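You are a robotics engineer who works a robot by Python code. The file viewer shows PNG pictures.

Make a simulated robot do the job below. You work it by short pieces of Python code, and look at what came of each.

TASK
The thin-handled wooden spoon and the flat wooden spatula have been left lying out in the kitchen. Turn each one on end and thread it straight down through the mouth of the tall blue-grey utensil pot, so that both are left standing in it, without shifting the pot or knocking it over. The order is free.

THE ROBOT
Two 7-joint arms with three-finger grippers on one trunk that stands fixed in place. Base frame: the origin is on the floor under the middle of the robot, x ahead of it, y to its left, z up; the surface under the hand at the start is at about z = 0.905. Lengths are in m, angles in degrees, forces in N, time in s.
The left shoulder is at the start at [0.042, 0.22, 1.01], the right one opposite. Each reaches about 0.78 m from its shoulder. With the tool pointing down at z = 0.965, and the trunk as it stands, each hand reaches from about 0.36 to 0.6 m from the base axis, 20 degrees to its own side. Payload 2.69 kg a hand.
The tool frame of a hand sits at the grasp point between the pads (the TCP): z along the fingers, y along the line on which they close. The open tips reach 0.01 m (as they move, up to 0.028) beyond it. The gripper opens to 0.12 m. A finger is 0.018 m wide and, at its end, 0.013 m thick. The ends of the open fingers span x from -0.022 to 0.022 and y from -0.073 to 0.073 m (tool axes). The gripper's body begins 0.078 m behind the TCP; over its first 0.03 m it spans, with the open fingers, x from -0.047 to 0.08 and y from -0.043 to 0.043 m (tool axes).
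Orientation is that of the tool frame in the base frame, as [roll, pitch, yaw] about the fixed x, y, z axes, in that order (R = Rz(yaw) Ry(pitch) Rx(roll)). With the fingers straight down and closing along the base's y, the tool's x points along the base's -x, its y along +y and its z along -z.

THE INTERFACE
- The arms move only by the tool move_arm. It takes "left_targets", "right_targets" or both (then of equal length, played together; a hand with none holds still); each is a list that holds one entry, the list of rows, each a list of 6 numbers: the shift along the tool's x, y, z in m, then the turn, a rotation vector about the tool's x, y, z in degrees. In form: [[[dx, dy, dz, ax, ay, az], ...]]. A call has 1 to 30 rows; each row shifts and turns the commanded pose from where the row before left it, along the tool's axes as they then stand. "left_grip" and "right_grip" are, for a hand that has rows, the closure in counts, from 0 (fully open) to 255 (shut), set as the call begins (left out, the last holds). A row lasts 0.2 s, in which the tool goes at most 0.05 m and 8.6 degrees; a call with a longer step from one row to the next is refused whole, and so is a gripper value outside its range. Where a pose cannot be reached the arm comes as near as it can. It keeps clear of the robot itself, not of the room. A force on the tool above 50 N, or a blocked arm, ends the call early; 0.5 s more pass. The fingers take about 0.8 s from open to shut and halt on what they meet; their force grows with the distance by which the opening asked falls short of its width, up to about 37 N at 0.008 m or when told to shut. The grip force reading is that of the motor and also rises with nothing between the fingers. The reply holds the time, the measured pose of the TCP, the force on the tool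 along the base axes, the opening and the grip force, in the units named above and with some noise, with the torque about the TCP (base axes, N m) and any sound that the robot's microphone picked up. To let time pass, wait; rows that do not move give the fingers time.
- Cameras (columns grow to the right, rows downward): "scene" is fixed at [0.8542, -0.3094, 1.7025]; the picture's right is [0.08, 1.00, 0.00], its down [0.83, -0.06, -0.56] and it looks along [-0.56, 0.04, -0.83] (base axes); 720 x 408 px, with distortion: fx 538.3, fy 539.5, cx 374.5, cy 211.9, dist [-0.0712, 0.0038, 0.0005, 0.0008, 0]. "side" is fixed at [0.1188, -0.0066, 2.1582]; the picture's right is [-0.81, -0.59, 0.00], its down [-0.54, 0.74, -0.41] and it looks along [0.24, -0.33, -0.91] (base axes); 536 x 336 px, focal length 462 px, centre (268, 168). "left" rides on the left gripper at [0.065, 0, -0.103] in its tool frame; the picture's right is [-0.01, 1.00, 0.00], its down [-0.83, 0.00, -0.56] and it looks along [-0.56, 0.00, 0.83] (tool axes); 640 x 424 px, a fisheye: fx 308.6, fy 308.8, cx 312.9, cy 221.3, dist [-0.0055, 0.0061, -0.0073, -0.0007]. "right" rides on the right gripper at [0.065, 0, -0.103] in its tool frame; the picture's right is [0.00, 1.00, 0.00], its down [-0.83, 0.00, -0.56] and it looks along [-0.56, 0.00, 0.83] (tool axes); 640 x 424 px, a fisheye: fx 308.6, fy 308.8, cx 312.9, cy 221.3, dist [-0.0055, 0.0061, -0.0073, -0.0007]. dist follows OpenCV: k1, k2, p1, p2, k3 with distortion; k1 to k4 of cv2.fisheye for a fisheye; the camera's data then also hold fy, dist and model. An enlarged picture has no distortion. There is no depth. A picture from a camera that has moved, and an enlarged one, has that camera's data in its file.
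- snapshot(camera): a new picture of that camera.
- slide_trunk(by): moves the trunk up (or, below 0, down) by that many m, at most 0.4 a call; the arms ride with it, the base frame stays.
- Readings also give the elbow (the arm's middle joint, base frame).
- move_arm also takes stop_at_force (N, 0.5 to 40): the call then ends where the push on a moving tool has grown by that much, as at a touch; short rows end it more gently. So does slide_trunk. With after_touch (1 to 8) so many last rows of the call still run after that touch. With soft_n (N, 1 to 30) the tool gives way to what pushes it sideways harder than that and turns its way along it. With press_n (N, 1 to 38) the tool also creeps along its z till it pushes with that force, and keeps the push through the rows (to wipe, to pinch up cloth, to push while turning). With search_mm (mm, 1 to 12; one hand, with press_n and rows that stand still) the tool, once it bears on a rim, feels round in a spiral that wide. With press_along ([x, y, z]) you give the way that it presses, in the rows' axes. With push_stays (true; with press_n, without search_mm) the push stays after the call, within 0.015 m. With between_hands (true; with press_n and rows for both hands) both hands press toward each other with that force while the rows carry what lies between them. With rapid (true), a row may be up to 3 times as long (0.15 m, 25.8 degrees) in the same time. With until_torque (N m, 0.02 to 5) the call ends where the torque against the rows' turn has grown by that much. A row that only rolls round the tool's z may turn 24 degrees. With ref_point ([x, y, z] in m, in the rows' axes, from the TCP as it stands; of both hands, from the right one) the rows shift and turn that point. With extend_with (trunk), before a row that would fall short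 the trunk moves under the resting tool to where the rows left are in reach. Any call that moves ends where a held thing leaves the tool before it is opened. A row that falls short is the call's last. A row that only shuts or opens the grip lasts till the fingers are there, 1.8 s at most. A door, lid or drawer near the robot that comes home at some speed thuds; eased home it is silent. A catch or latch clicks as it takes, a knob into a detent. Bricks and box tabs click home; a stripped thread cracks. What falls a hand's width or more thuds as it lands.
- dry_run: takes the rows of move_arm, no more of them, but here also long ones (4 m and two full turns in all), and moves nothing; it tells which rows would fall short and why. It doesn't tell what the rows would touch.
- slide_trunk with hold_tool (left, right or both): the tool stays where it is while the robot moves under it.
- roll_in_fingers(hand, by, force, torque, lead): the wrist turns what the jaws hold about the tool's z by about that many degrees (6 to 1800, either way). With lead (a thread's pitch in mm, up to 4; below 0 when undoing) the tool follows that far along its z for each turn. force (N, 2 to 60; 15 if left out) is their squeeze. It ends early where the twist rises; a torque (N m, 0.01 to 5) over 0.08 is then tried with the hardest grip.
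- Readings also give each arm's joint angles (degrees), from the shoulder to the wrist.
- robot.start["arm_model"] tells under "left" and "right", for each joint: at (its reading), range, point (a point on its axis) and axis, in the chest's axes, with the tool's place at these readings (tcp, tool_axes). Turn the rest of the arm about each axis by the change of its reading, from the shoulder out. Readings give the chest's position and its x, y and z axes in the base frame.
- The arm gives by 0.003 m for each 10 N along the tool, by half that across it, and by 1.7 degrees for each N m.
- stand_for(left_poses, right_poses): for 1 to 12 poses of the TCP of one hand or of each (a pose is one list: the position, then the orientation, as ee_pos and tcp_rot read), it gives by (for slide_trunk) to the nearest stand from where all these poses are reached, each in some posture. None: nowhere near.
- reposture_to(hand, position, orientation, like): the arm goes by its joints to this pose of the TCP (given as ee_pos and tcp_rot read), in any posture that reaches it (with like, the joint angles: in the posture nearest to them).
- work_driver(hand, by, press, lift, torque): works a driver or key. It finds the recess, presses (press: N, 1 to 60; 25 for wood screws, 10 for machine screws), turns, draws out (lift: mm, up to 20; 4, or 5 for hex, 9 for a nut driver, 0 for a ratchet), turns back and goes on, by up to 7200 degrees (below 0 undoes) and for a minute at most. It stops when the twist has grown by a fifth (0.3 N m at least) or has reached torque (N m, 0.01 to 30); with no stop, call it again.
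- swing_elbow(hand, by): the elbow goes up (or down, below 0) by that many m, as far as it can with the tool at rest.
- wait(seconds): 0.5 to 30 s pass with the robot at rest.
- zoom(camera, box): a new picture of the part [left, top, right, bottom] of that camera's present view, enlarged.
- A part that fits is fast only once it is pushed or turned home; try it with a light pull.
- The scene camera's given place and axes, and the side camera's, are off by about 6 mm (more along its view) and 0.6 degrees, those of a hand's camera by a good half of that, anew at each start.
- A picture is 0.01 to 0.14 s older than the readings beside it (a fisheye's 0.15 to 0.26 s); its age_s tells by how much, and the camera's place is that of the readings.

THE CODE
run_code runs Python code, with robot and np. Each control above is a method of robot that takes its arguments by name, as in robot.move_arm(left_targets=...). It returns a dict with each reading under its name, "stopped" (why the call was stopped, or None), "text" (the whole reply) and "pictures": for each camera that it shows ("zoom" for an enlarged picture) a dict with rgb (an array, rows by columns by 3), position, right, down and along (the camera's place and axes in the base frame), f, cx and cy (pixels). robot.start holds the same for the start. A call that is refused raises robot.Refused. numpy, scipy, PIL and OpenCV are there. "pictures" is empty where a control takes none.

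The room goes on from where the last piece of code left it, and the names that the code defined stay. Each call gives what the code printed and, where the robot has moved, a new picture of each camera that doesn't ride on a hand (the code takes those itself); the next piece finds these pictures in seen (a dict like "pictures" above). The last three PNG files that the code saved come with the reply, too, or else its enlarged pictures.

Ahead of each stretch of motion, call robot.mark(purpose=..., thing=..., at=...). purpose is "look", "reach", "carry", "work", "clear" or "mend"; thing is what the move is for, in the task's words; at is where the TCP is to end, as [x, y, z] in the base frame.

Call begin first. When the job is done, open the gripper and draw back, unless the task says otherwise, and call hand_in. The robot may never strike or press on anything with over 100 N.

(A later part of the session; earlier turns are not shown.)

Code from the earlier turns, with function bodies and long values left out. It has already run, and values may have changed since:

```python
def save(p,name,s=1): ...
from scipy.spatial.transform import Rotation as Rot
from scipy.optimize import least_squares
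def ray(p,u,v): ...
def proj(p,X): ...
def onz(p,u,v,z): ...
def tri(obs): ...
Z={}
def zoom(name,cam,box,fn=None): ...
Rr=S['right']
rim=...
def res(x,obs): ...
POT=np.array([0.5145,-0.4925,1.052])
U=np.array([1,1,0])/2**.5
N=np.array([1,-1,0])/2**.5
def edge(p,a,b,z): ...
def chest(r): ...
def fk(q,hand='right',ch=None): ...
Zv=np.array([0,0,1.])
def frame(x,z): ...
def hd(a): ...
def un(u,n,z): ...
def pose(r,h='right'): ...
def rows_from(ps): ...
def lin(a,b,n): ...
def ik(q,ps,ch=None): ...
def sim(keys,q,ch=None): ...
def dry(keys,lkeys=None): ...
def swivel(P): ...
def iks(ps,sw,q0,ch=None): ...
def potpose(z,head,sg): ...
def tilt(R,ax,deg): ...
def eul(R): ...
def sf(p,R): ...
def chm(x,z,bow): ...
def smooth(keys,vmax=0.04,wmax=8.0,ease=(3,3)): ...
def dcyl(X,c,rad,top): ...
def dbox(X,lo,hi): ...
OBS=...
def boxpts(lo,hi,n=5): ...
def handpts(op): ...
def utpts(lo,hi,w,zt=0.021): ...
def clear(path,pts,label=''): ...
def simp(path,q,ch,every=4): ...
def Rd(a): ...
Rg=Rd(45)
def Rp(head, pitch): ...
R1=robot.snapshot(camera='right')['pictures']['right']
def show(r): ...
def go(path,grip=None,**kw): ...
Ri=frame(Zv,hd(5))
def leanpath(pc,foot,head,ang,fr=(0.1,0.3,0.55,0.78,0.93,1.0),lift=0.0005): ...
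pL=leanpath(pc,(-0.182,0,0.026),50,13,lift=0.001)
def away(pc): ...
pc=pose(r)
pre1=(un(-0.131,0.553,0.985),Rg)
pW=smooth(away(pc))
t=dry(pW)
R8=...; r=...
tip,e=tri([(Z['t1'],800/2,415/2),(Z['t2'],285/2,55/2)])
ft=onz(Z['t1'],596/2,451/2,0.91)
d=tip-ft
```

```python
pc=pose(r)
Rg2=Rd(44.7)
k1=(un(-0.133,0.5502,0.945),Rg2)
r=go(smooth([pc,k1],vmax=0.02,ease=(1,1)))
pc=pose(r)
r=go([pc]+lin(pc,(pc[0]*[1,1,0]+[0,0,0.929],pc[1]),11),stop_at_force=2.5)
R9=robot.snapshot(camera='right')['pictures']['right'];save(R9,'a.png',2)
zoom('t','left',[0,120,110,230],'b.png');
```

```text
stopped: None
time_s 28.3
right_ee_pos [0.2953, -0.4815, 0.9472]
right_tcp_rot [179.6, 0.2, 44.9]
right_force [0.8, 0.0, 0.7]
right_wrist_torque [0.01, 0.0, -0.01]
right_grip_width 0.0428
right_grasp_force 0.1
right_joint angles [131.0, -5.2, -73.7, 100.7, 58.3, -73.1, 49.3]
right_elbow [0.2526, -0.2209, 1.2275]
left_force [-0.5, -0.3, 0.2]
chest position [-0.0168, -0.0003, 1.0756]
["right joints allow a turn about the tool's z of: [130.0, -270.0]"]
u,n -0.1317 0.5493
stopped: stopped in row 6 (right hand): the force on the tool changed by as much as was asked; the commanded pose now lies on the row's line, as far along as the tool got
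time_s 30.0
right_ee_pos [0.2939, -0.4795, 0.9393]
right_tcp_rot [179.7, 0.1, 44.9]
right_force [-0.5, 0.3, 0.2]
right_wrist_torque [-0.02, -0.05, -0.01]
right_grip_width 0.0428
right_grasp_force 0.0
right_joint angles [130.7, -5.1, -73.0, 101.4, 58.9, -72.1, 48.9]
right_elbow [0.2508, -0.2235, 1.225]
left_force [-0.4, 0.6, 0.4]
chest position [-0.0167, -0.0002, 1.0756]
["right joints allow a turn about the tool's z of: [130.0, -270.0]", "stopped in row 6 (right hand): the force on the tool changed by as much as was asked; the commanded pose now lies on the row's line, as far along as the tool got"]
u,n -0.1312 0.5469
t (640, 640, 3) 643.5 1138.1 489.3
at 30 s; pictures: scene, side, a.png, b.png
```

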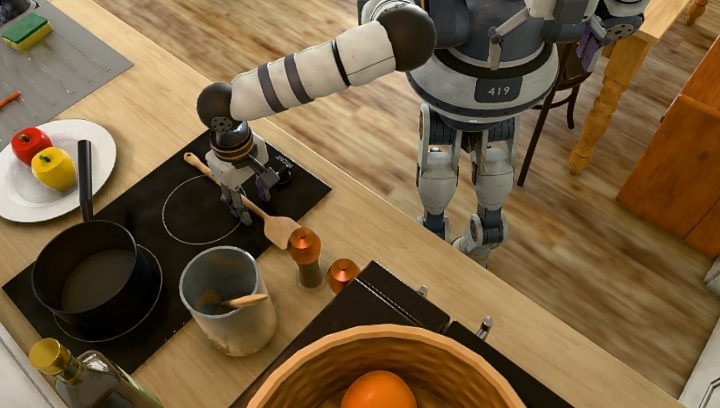

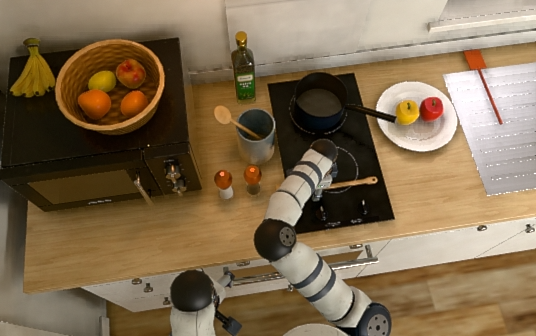

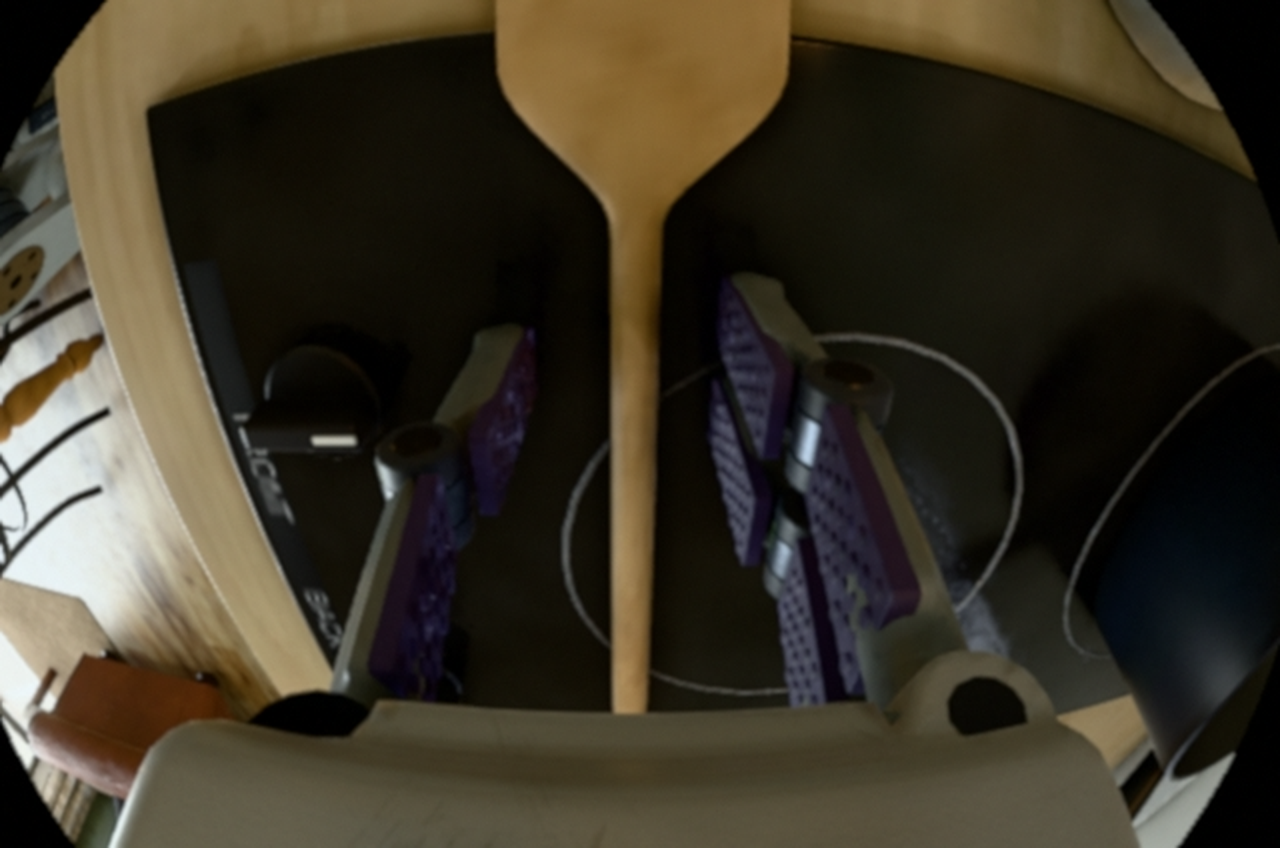

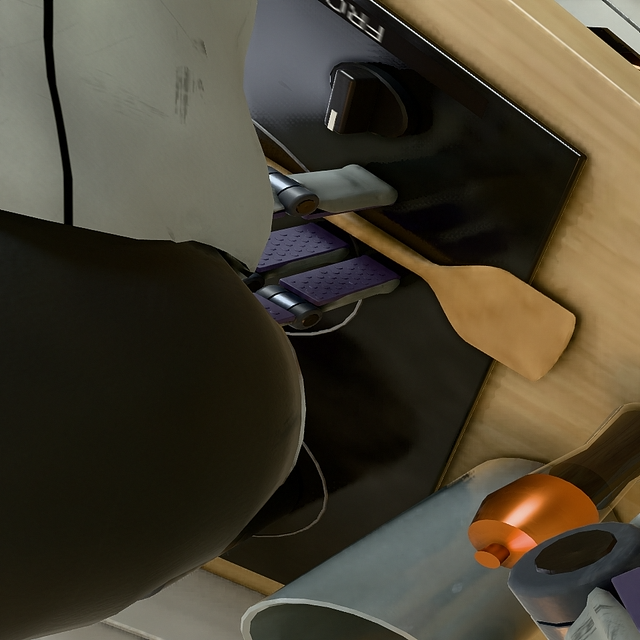

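```python
r=robot.move_arm(right_targets=[[[0,0.002,-0.0002,0,0,0]]+[[0]*6]*3],right_grip=255);show(r)
R10=robot.snapshot(camera='right')['pictures']['right'];save(R10,'a.png',2)
zoom('t','left',[0,120,110,230],'b.png');
```

```text
stopped: None
time_s 30.9
right_ee_pos [0.2961, -0.483, 0.9388]
right_tcp_rot [179.8, 0.1, 45.0]
right_force [-0.3, 0.6, -0.8]
right_wrist_torque [0.01, -0.02, 0.02]
right_grip_width 0.0111
right_grasp_force 36.6
right_joint angles [130.5, -4.6, -72.9, 100.4, 58.7, -72.4, 49.3]
right_elbow [0.2552, -0.2246, 1.2266]
left_force [0.3, -0.3, -0.2]
chest position [-0.0167, -0.0003, 1.0756]
["right joints allow a turn about the tool's z of: [130.0, -270.0]"]
u,n -0.1322 0.5509
t (640, 640, 3) 643.5 1138.1 489.3
at 31 s; pictures: scene, side, a.png, b.png
```

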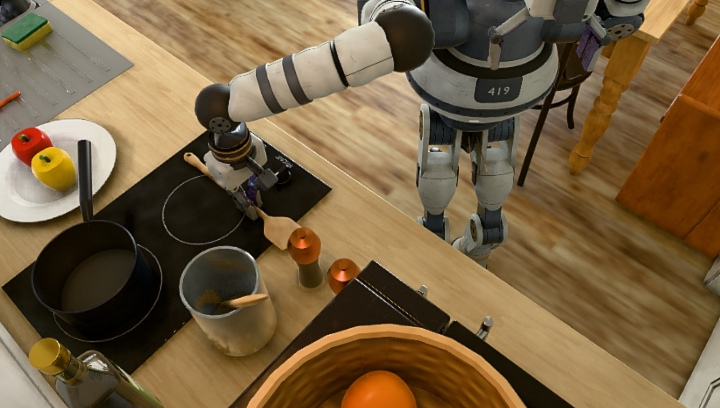

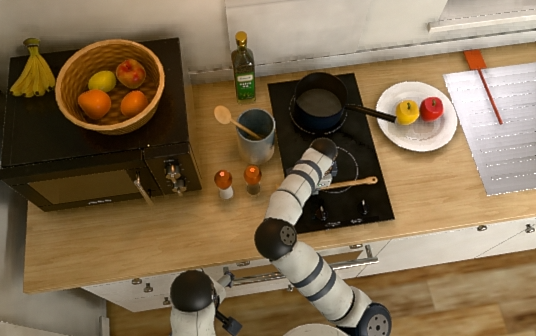

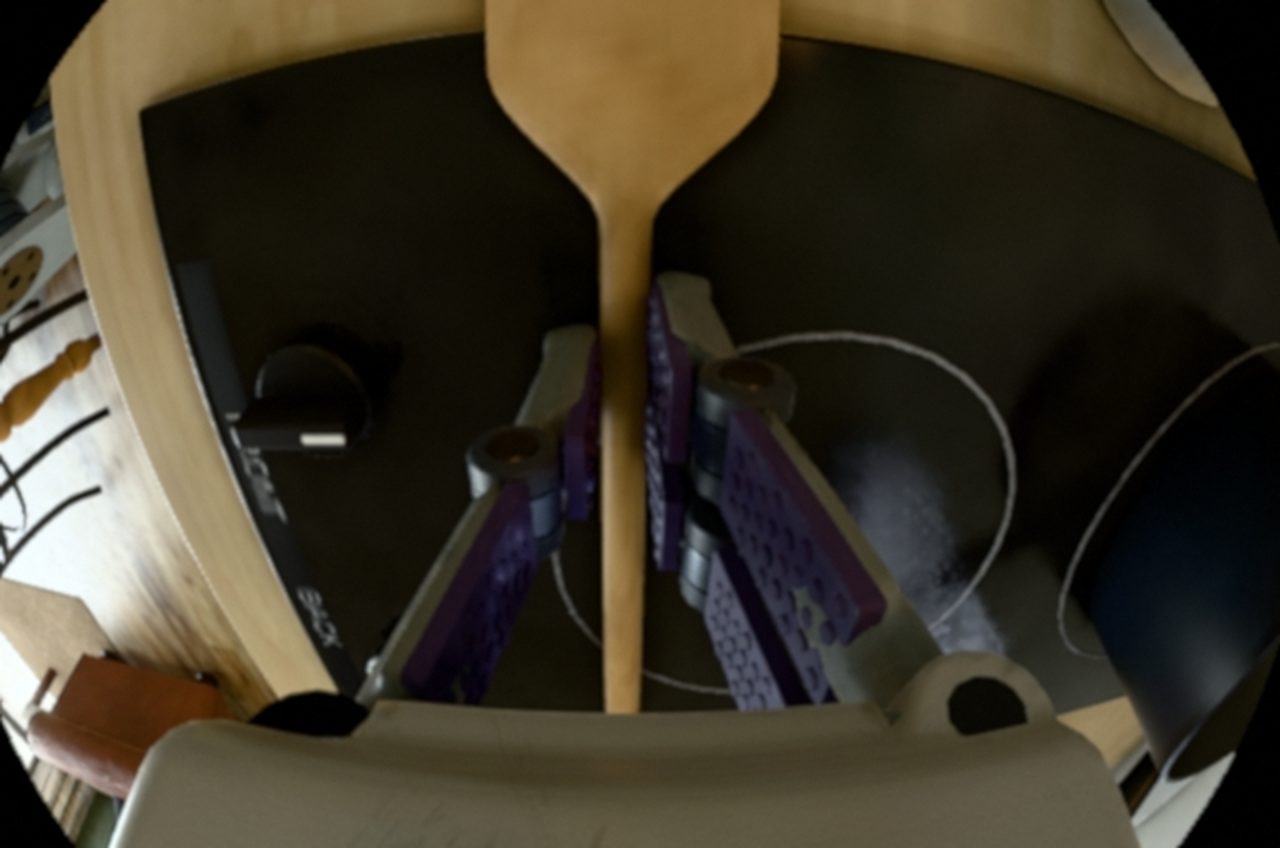

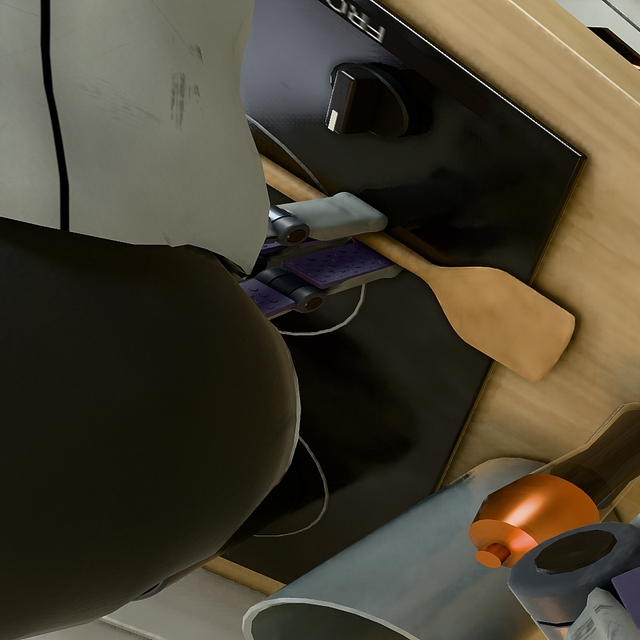

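```python
def dseg(X,a,b,rad):
    d=b-a;t=np.clip((X-a)@d/(d@d),0,1);return np.linalg.norm(X-a-t[:,None]*d,axis=1)-rad
sd=(tip-ft)/np.linalg.norm(tip-ft)
OBS['spoon']=lambda X:np.minimum(dseg(X,ft,tip,0.0052),dseg(X,ft+sd*0.23,ft+sd*0.258,0.023))
pc=pose(r)
F2=POT[:2]+np.array([0.005,-0.028])
top=(np.r_[F2,1.282]-0.023*hd(5),Ri)
kC=[pc,(un(-0.132,0.553,1.0),Rp(45,3)),(un(-0.115,0.59,1.15),Rp(33,34)),(un(-0.06,0.66,1.268),Rp(17,69)),top]
pC=smooth(kC,vmax=0.035,wmax=7);print(len(pC));clear(pC,handpts(0.012),'hand');clear(pC[3:],utpts(0.195,0.11,0.03,0.023),'spatula')
t=dry(pC+[(top[0]-0.185*Zv,Ri)]);print(t)
if t.startswith('every'):
    robot.mark(purpose='carry',thing='flat wooden spatula',at=[float(top[0][0]),float(top[0][1]),1.104])
    r=go(pC)
    R11=robot.snapshot(camera='right')['pictures']['right'];save(R11,'a.png',2)
    zoom('t1','scene',[100,130,300,340]);zoom('t2','side',[210,60,310,170])
    save(Z['t1'],'b.png',2);save(Z['t2'],'c.png',2)
```

```text
20
hand {'pepper': (0.053, 0), 'knob': (0.024, 0), 'counter': (0.013, 0)}
spatula {'pot': (0.029, 13), 'pepper': (0.033, 1), 'knob': (0.053, 0), 'counter': (0.054, 0), 'spoon': (0.06, 16)}
every row is in reach
stopped: None
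time_s 35.2
right_ee_pos [0.4952, -0.5243, 1.2819]
right_tcp_rot [-106.3, -89.9, -69.0]
right_force [-0.3, -0.4, -0.7]
right_wrist_torque [0.04, 0.01, -0.02]
right_grip_width 0.0111
right_grasp_force 37.0
right_joint angles [156.7, 11.1, -63.4, 78.0, 116.8, -71.5, 78.4]
right_elbow [0.1548, -0.3002, 1.3107]
left_force [0.3, 0.3, -0.1]
chest position [-0.0169, -0.0003, 1.0757]
["right joints allow a turn about the tool's z of: [100.0, -280.0]"]
u,n -0.0206 0.7209
t1 (411, 720, 3) 1032.6 701.3 160.3
t2 (336, 536, 3) 1409.9 292.4 329.9
at 35 s; pictures: scene, side, a.png, b.png, c.png
```

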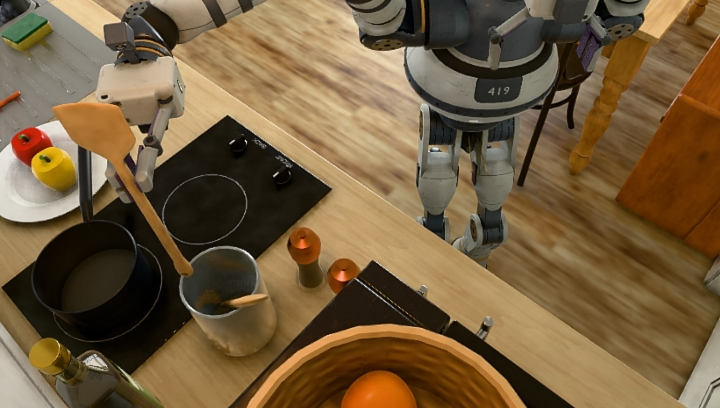

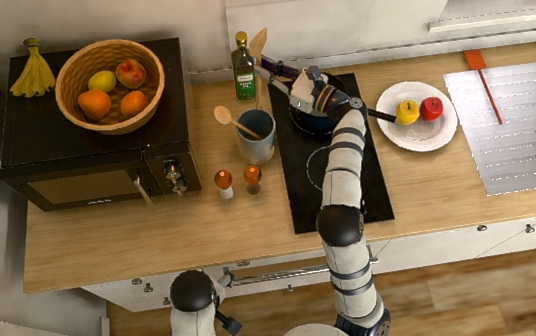

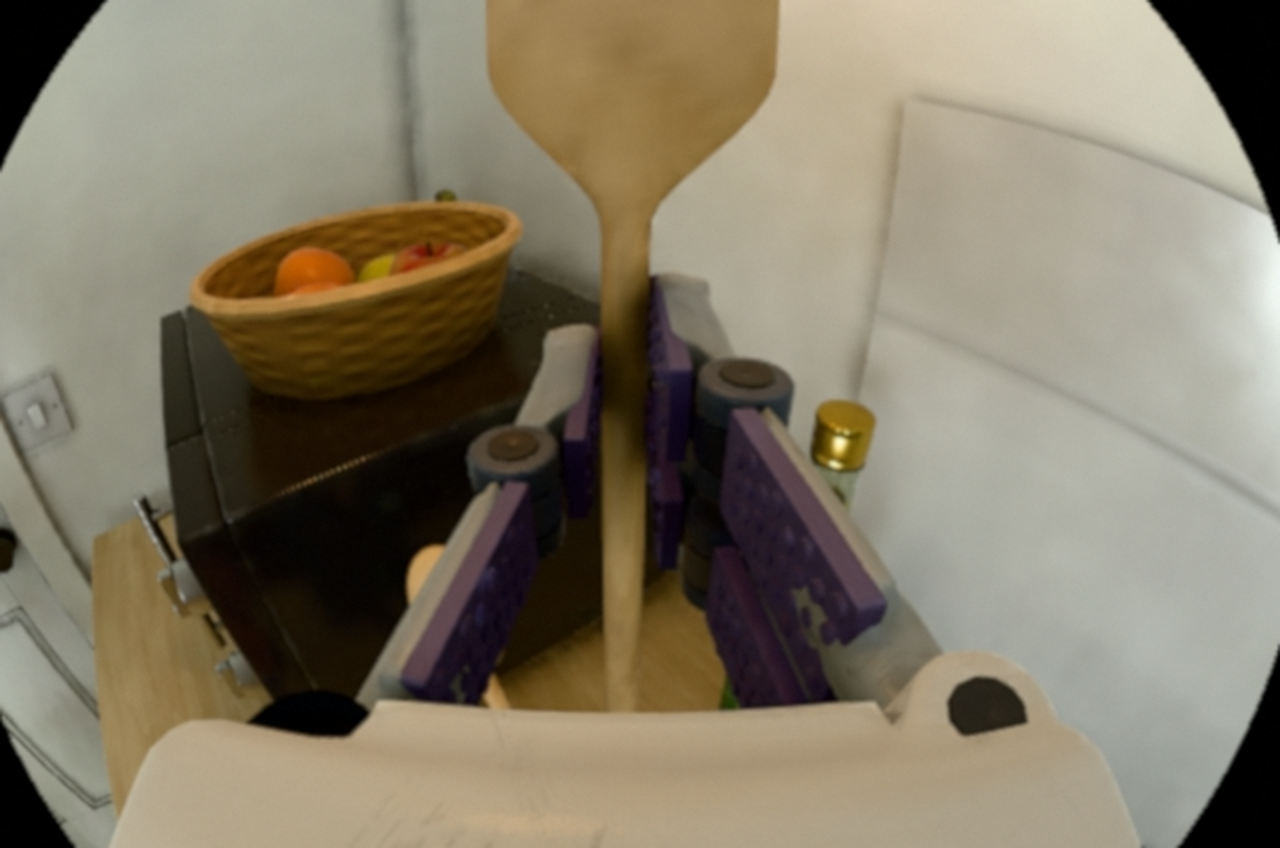

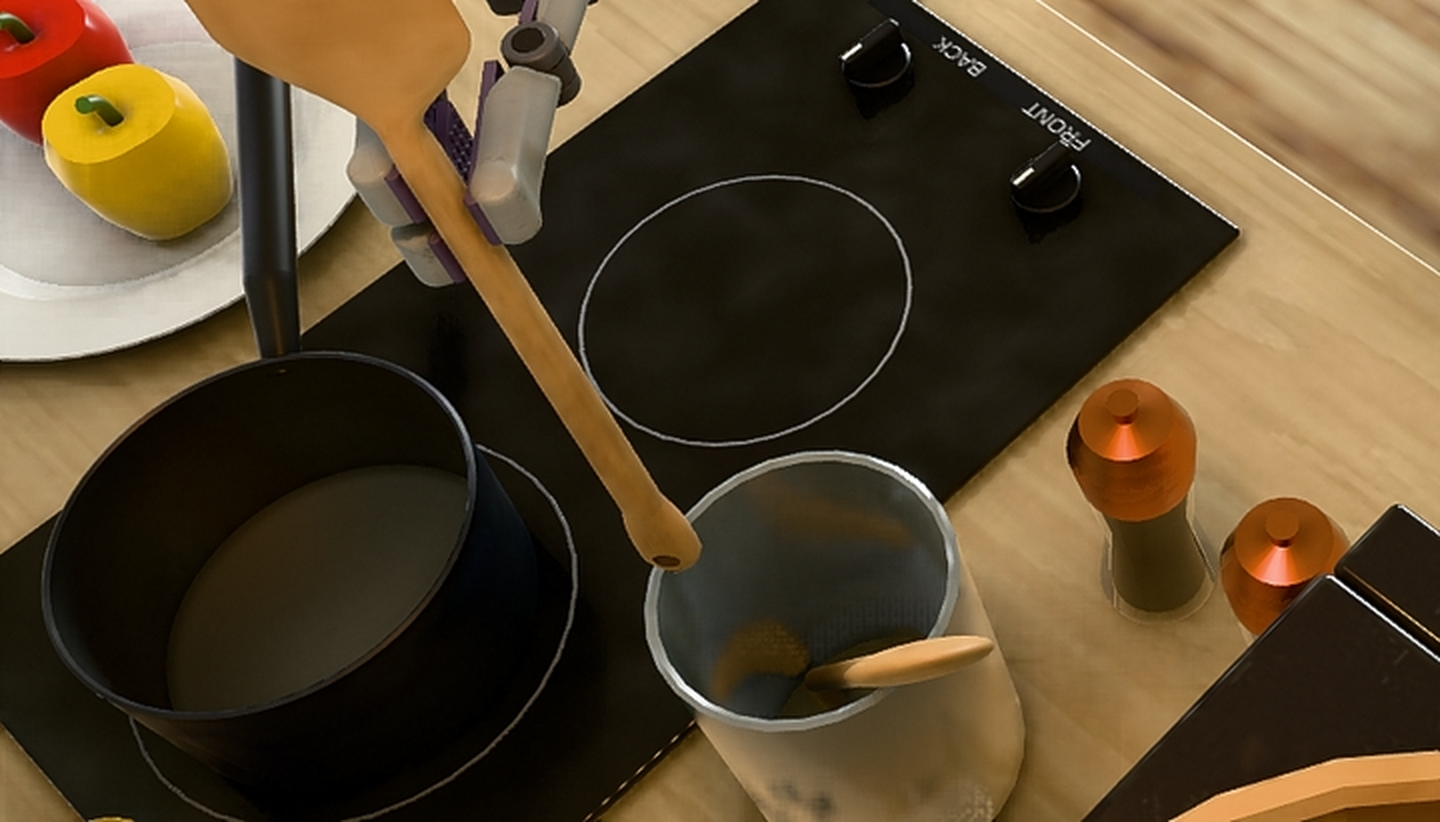

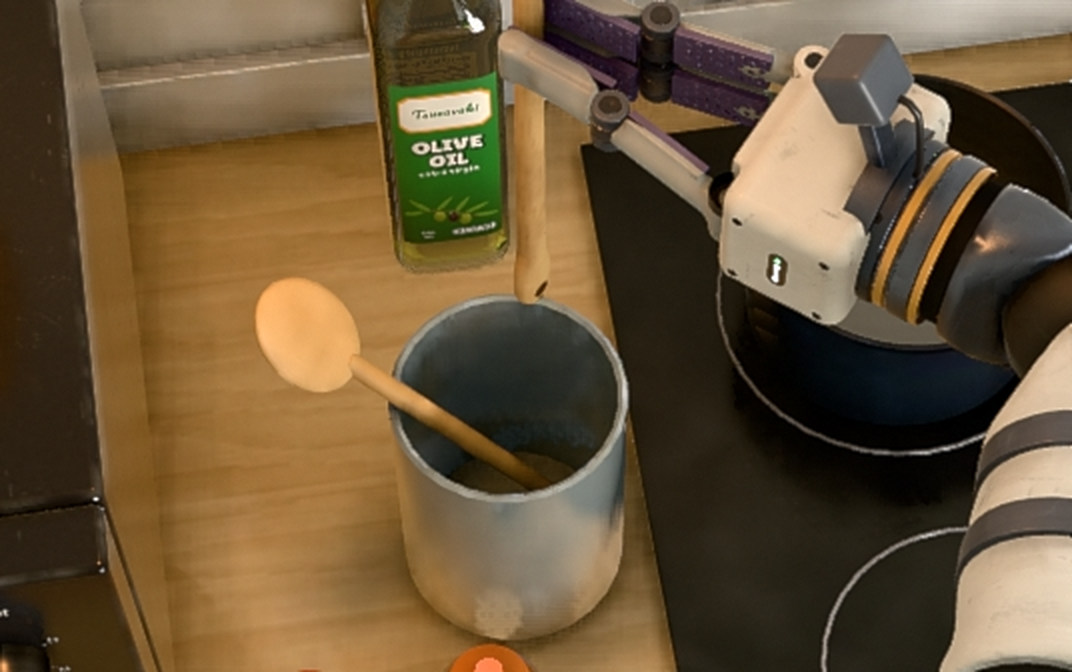

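```python
X,e=tri([(Z['t1'],671/2,548/2),(Z['t2'],532/2,286/2)]);print(X,e,X-POT,'u,n',(X-POT)@U,(X-POT)@N)
pc=pose(r);print('hole in tool',pc[1].T@(X-pc[0]));print(pc[1])
print(onz(Z['t1'],671/2,548/2,X[2])-POT,onz(Z['t2'],532/2,286/2,X[2])-POT)
for k in ('sc','si'):
    print(k,least_squares(lambda x:res([x[0],x[1],1.052,x[2]],rim[k]),[0.5,-0.49,0.054]).x)
```

```text
[ 0.5226 -0.5227  1.0981] [0.0022, 0.0022] [ 0.0081 -0.0302  0.0461] u,n -0.015631190247476813 0.02705466033035964
hole in tool [-0.1838  0.0009  0.0275]
[[ 0.0006  0.0819  0.9966]
 [-0.0016 -0.9966  0.0819]
 [ 1.     -0.0017 -0.0005]]
[ 0.0073 -0.0325  0.0461] [ 0.008  -0.0278  0.0461]
sc [ 0.5147 -0.4935  0.0544]
si [ 0.5141 -0.4904  0.0535]
at 35 s; pictures: none, as the robot has not moved
```

```python
xy=pc[0][:2]+np.array([-0.001,0.005])
keys=[pc,(np.r_[xy,1.255],Ri),(np.r_[xy,1.2],Ri),(np.r_[xy,1.112],Ri)]
pD=smooth(keys,vmax=0.024,ease=(2,3));clear(pD,handpts(0.012))
r=go(pD)
if r['stopped'] is None and abs(r['right_force'][2])<2.5:
    pc=pose(r)
    r=go([pc]+lin(pc,(pc[0]*[1,1,0]+[0,0,1.09],pc[1]),14),stop_at_force=2)
R12=robot.snapshot(camera='right')['pictures']['right'];save(R12,'a.png',2)
zoom('t1','scene',[130,180,310,360]);zoom('t2','side',[210,80,310,180])
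save(Z['t1'],'b.png',2);save(Z['t2'],'c.png',2)
```

```text
{'pot': (0.035, 10), 'pepper': (0.077, 10), 'pan': (0.058, 10), 'spoon': (0.053, 10)}
stopped: None
time_s 37.6
right_ee_pos [0.4946, -0.5184, 1.1134]
right_tcp_rot [121.4, -89.7, 64.0]
right_force [0.7, 0.5, -1.2]
right_wrist_torque [0.02, 0.02, 0.02]
right_grip_width 0.0111
right_grasp_force 37.0
right_joint angles [146.7, 16.9, -54.5, 95.4, 129.0, -81.6, 50.4]
right_elbow [0.2014, -0.3279, 1.2646]
left_force [0.0, 1.0, 0.3]
chest position [-0.0145, -0.0008, 1.0744]
["right joints allow a turn about the tool's z of: [140.0, -250.0]"]
u,n -0.0168 0.7163
stopped: stopped in row 12 (right hand): the force on the tool changed by as much as was asked; the commanded pose now lies on the row's line, as far along as the tool got
time_s 40.6
right_ee_pos [0.4943, -0.5183, 1.0952]
right_tcp_rot [114.4, -89.8, 70.8]
right_force [0.7, 1.4, 1.3]
right_wrist_torque [0.01, -0.04, 0.0]
right_grip_width 0.0111
right_grasp_force 36.5
right_joint angles [145.1, 18.5, -52.9, 95.5, 129.8, -82.2, 47.8]
right_elbow [0.2018, -0.3329, 1.2548]
left_force [-0.7, 0.3, -0.2]
chest position [-0.0146, -0.0008, 1.0744]
["right joints allow a turn about the tool's z of: [140.0, -250.0]", "stopped in row 12 (right hand): the force on the tool changed by as much as was asked; the commanded pose now lies on the row's line, as far along as the tool got"]
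u,n -0.017 0.716
t1 (411, 720, 3) 1208.7 712.9 72.6
t2 (336, 536, 3) 1550.9 294.9 295.7
at 41 s; pictures: scene, side, a.png, b.png, c.png
```

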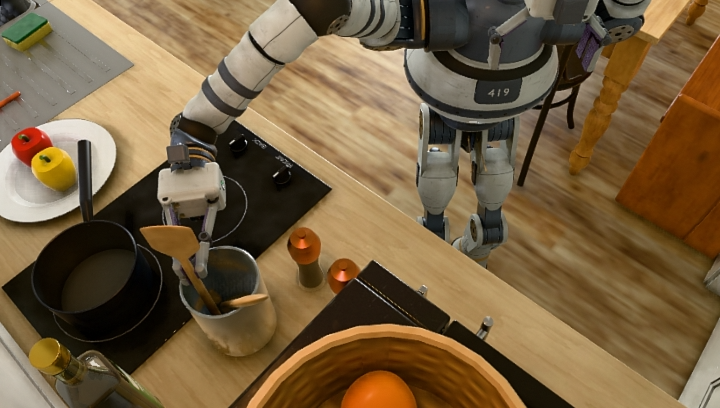

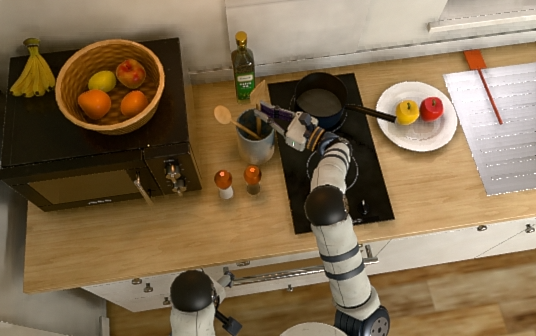

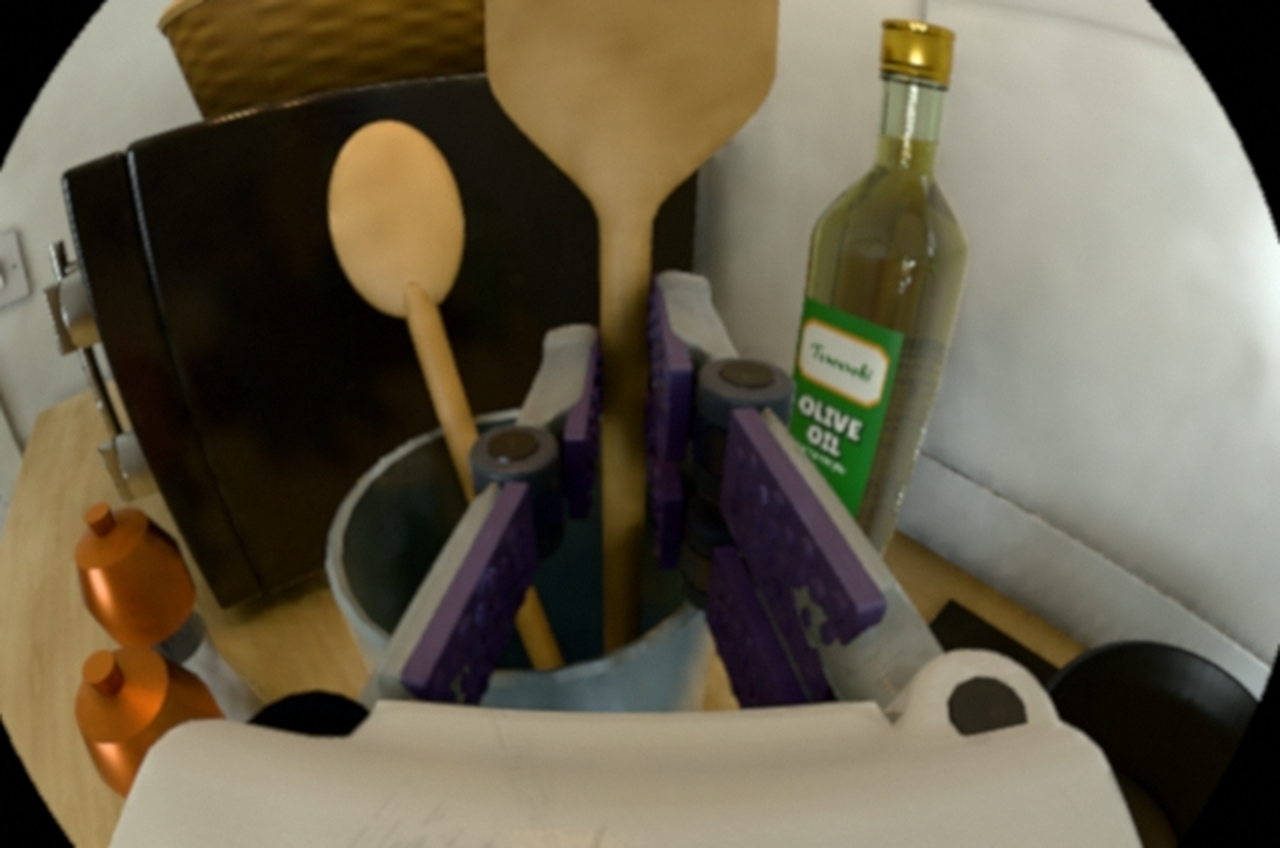

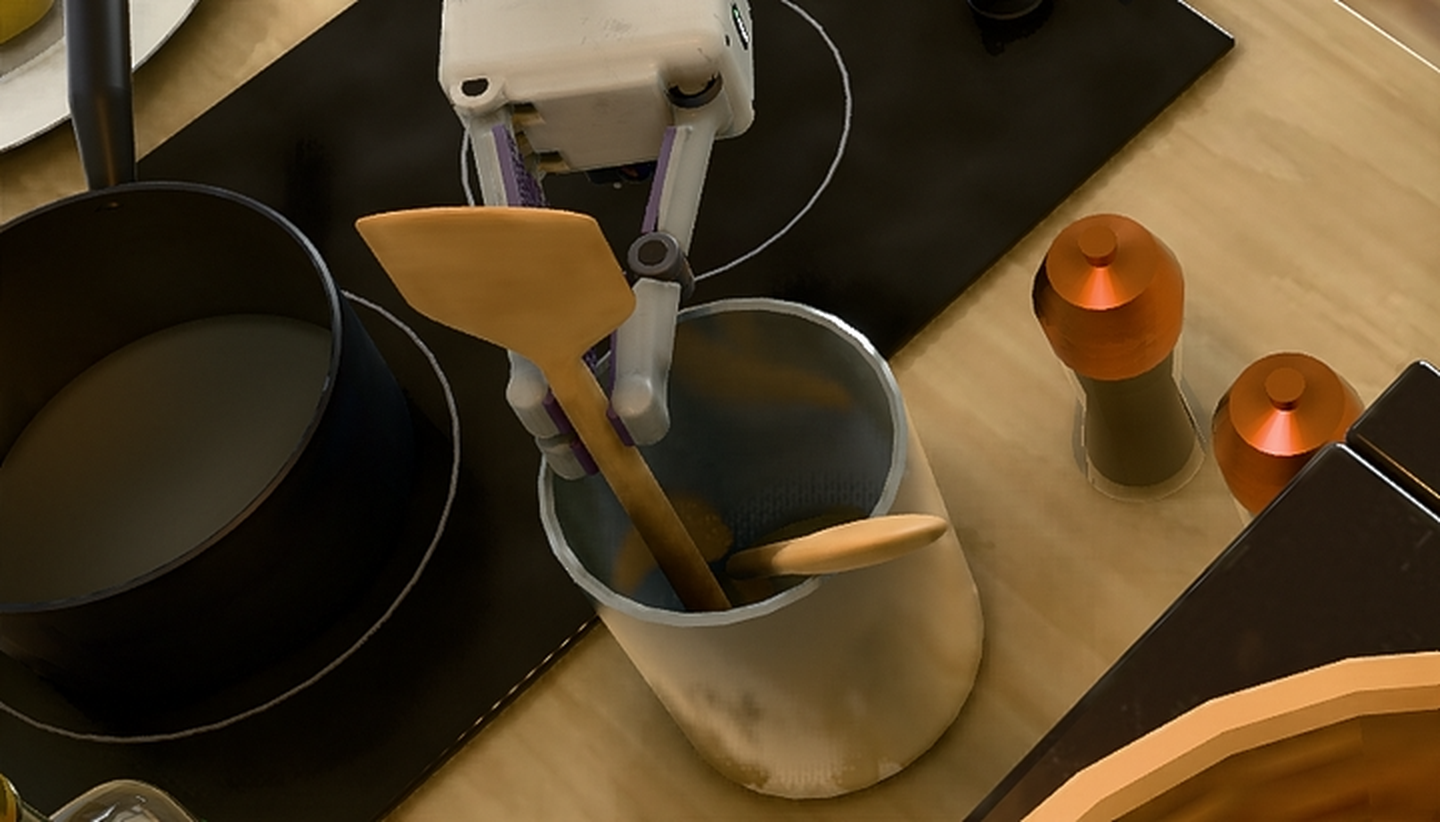

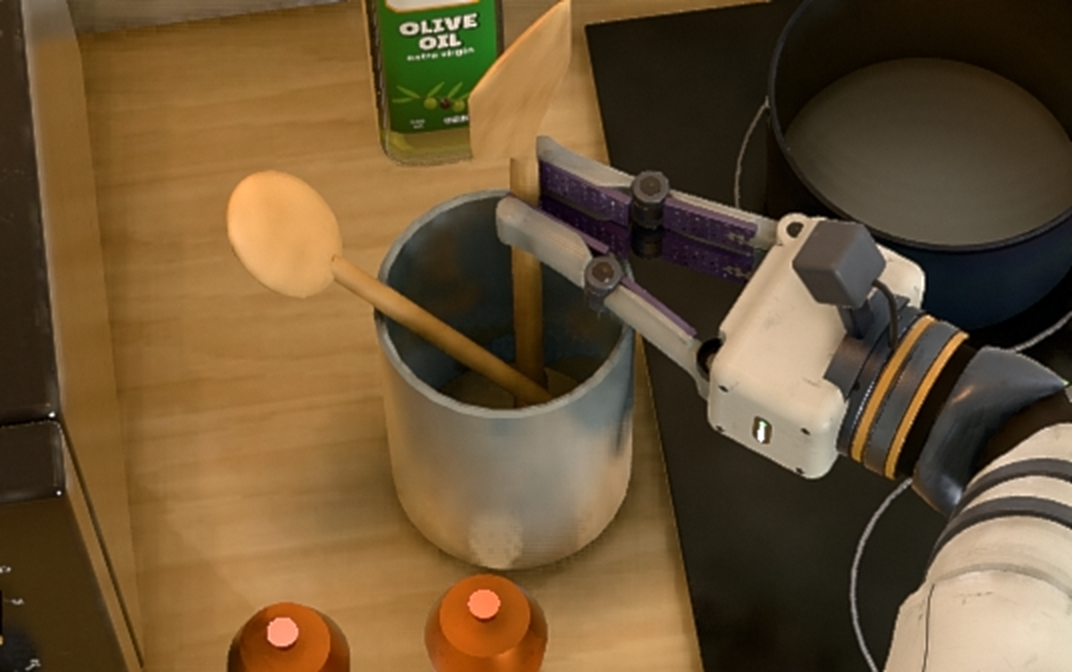

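```python
pc=pose(r)
pL=leanpath(pc,(-0.184,0,0.025),10,12,lift=0.0015)
clear(pL,handpts(0.042));print(pL[-1][0])
t=dry(pL);print(t)
if t.startswith('every'):
    robot.mark(purpose='carry',thing='flat wooden spatula',at=[float(v) for v in pL[-1][0]])
    r=go(pL)
    if r['stopped'] is None:
        robot.mark(purpose='clear',thing='flat wooden spatula',at=[float(v) for v in pL[-1][0]])
        r=robot.move_arm(right_targets=[[[0]*6]*3],right_grip=165);show(r)
    R13=robot.snapshot(camera='right')['pictures']['right'];save(R13,'a.png',2)
    zoom('t1','scene',[130,200,310,380]);zoom('t2','side',[200,80,300,180])
    save(Z['t1'],'b.png',2);save(Z['t2'],'c.png',2)
```

```text
{'pot': (0.017, 6), 'pepper': (0.068, 5), 'pan': (0.043, 0), 'bottle': (0.083, 6), 'spoon': (0.013, 6)}
[ 0.5325 -0.5116  1.0978]
every row is in reach
stopped: None
time_s 42.1
right_ee_pos [0.5329, -0.5115, 1.0977]
right_tcp_rot [175.8, -78.0, 9.5]
right_force [-0.7, 0.0, -0.7]
right_wrist_torque [-0.02, 0.05, 0.02]
right_grip_width 0.0111
right_grasp_force 37.0
right_joint angles [143.4, 13.4, -54.6, 86.3, 121.3, -69.9, 61.4]
right_elbow [0.215, -0.3093, 1.2542]
left_force [0.0, 0.2, -1.1]
chest position [-0.0145, -0.0008, 1.0744]
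["right joints allow a turn about the tool's z of: [120.0, -260.0]"]
u,n 0.0151 0.7385
stopped: None
time_s 43.2
right_ee_pos [0.5329, -0.5114, 1.0978]
right_tcp_rot [173.5, -77.9, 11.7]
right_force [0.5, 0.8, -0.7]
right_wrist_torque [-0.02, 0.01, 0.02]
right_grip_width 0.042
right_grasp_force 0.5
right_joint angles [143.4, 13.2, -54.7, 86.4, 121.4, -69.8, 61.0]
right_elbow [0.214, -0.311, 1.2565]
left_force [0.2, -1.0, 0.5]
chest position [-0.0146, -0.0008, 1.0744]
["right joints allow a turn about the tool's z of: [120.0, -260.0]"]
u,n 0.0152 0.7384
t1 (411, 720, 3) 1205.8 712.6 27.1
t2 (336, 536, 3) 1550.9 328.5 295.7
at 43 s; pictures: scene, side, a.png, b.png, c.png
```

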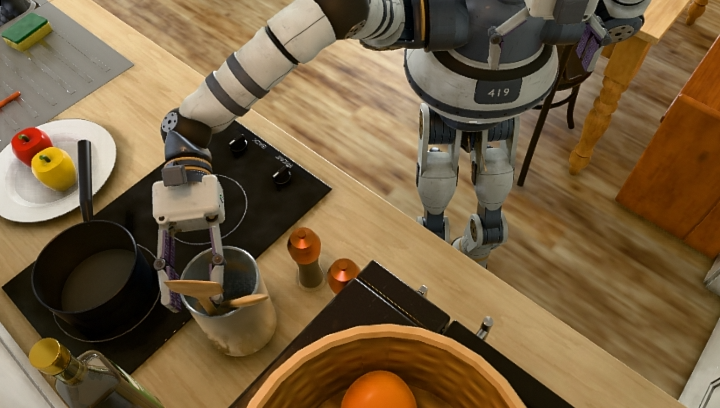

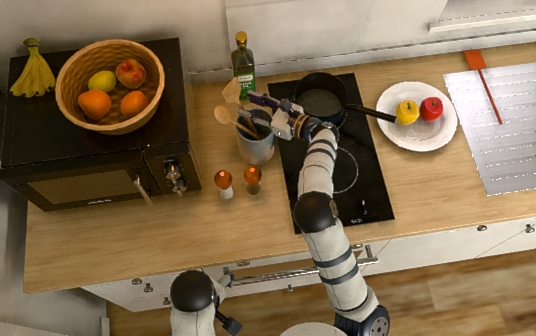

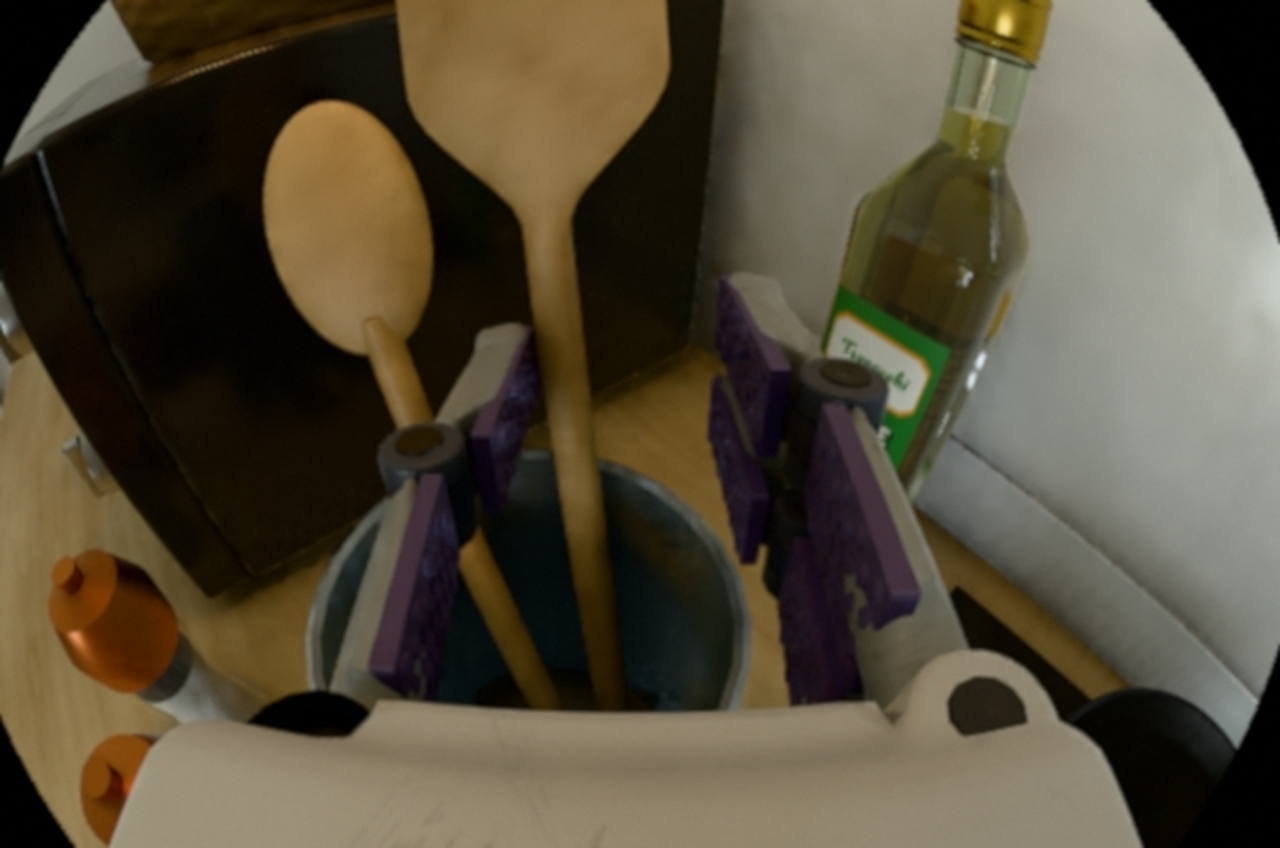

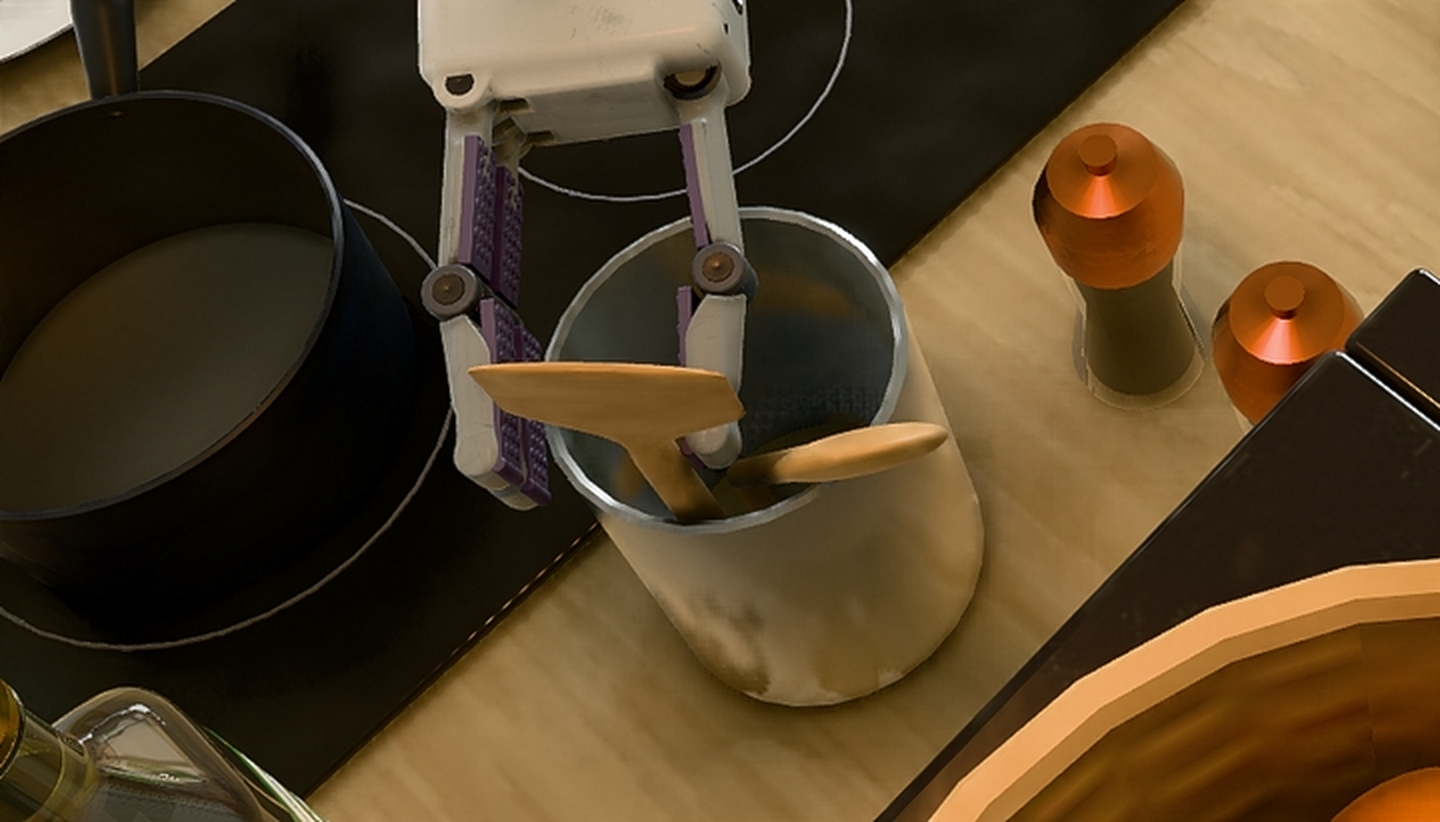

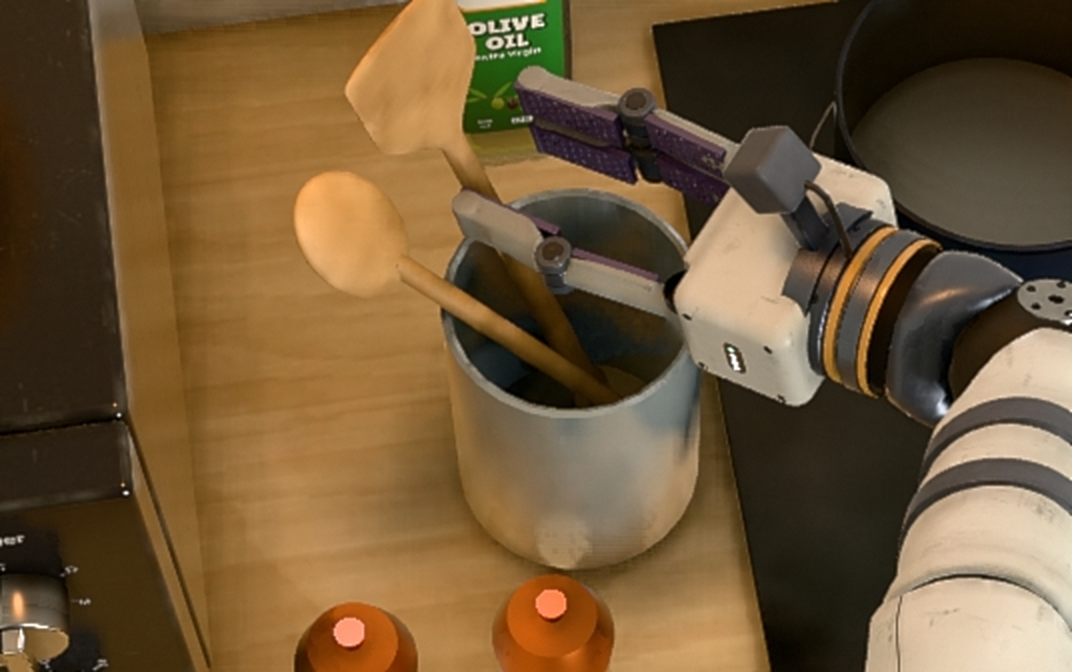

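```python
pc=pose(r)
end=pc[0]-0.14*pc[1][:,2]+0.03*pc[1][:,0]
robot.mark(purpose='clear',thing='flat wooden spatula',at=[float(v) for v in end])
rows1=[[0,0,-d,0,0,0] for d in (0.002,0.004,0.006,0.01,0.015,0.018)]
rows2=[[x,0,-d,0,0,0] for x,d in ((0.004,0.018),(0.008,0.022),(0.008,0.022),(0.007,0.015),(0.003,0.008))]
t=robot.dry_run(right_targets=[rows1+rows2])['text'];print(t)
if t.startswith('every'):
    r=robot.move_arm(right_targets=[rows1]);show(r)
    if r['stopped'] is None:
        r=robot.move_arm(right_targets=[rows2],right_grip=0);show(r)
    R14=robot.snapshot(camera='right')['pictures']['right'];save(R14,'a.png',2)
    zoom('t1','scene',[160,230,330,365]);zoom('t2','side',[200,75,300,180])
    save(Z['t1'],'b.png',2);save(Z['t2'],'c.png',2)
```

```text
every row is in reach
stopped: None
time_s 44.9
right_ee_pos [0.481, -0.5177, 1.108]
right_tcp_rot [173.5, -77.9, 11.6]
right_force [-0.1, 0.2, -0.8]
right_wrist_torque [0.01, 0.03, 0.0]
right_grip_width 0.042
right_grasp_force 0.1
right_joint angles [149.1, 12.4, -60.3, 95.9, 118.1, -76.4, 57.9]
right_elbow [0.1947, -0.3073, 1.278]
left_force [-0.5, -0.6, 0.5]
chest position [-0.0144, 0.0004, 1.0733]
["right joints allow a turn about the tool's z of: [120.0, -260.0]"]
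u,n -0.026 0.7062
stopped: None
time_s 46.3
right_ee_pos [0.4034, -0.5229, 1.1558]
right_tcp_rot [174.2, -78.0, 10.8]
right_force [0.5, 0.3, -0.1]
right_wrist_torque [0.02, -0.02, -0.03]
right_grip_width 0.1195
right_grasp_force 0.0
right_joint angles [155.6, 9.2, -73.3, 103.4, 110.8, -87.0, 60.9]
right_elbow [0.1622, -0.2955, 1.309]
left_force [0.1, 0.4, -0.7]
chest position [-0.015, 0.0009, 1.0753]
["right joints allow a turn about the tool's z of: [110.0, -250.0]"]
u,n -0.0845 0.655
t1 (411, 720, 3) 1612.0 753.7 -54.1
t2 (336, 536, 3) 1477.0 325.6 297.6
at 46 s; pictures: scene, side, a.png, b.png, c.png
```

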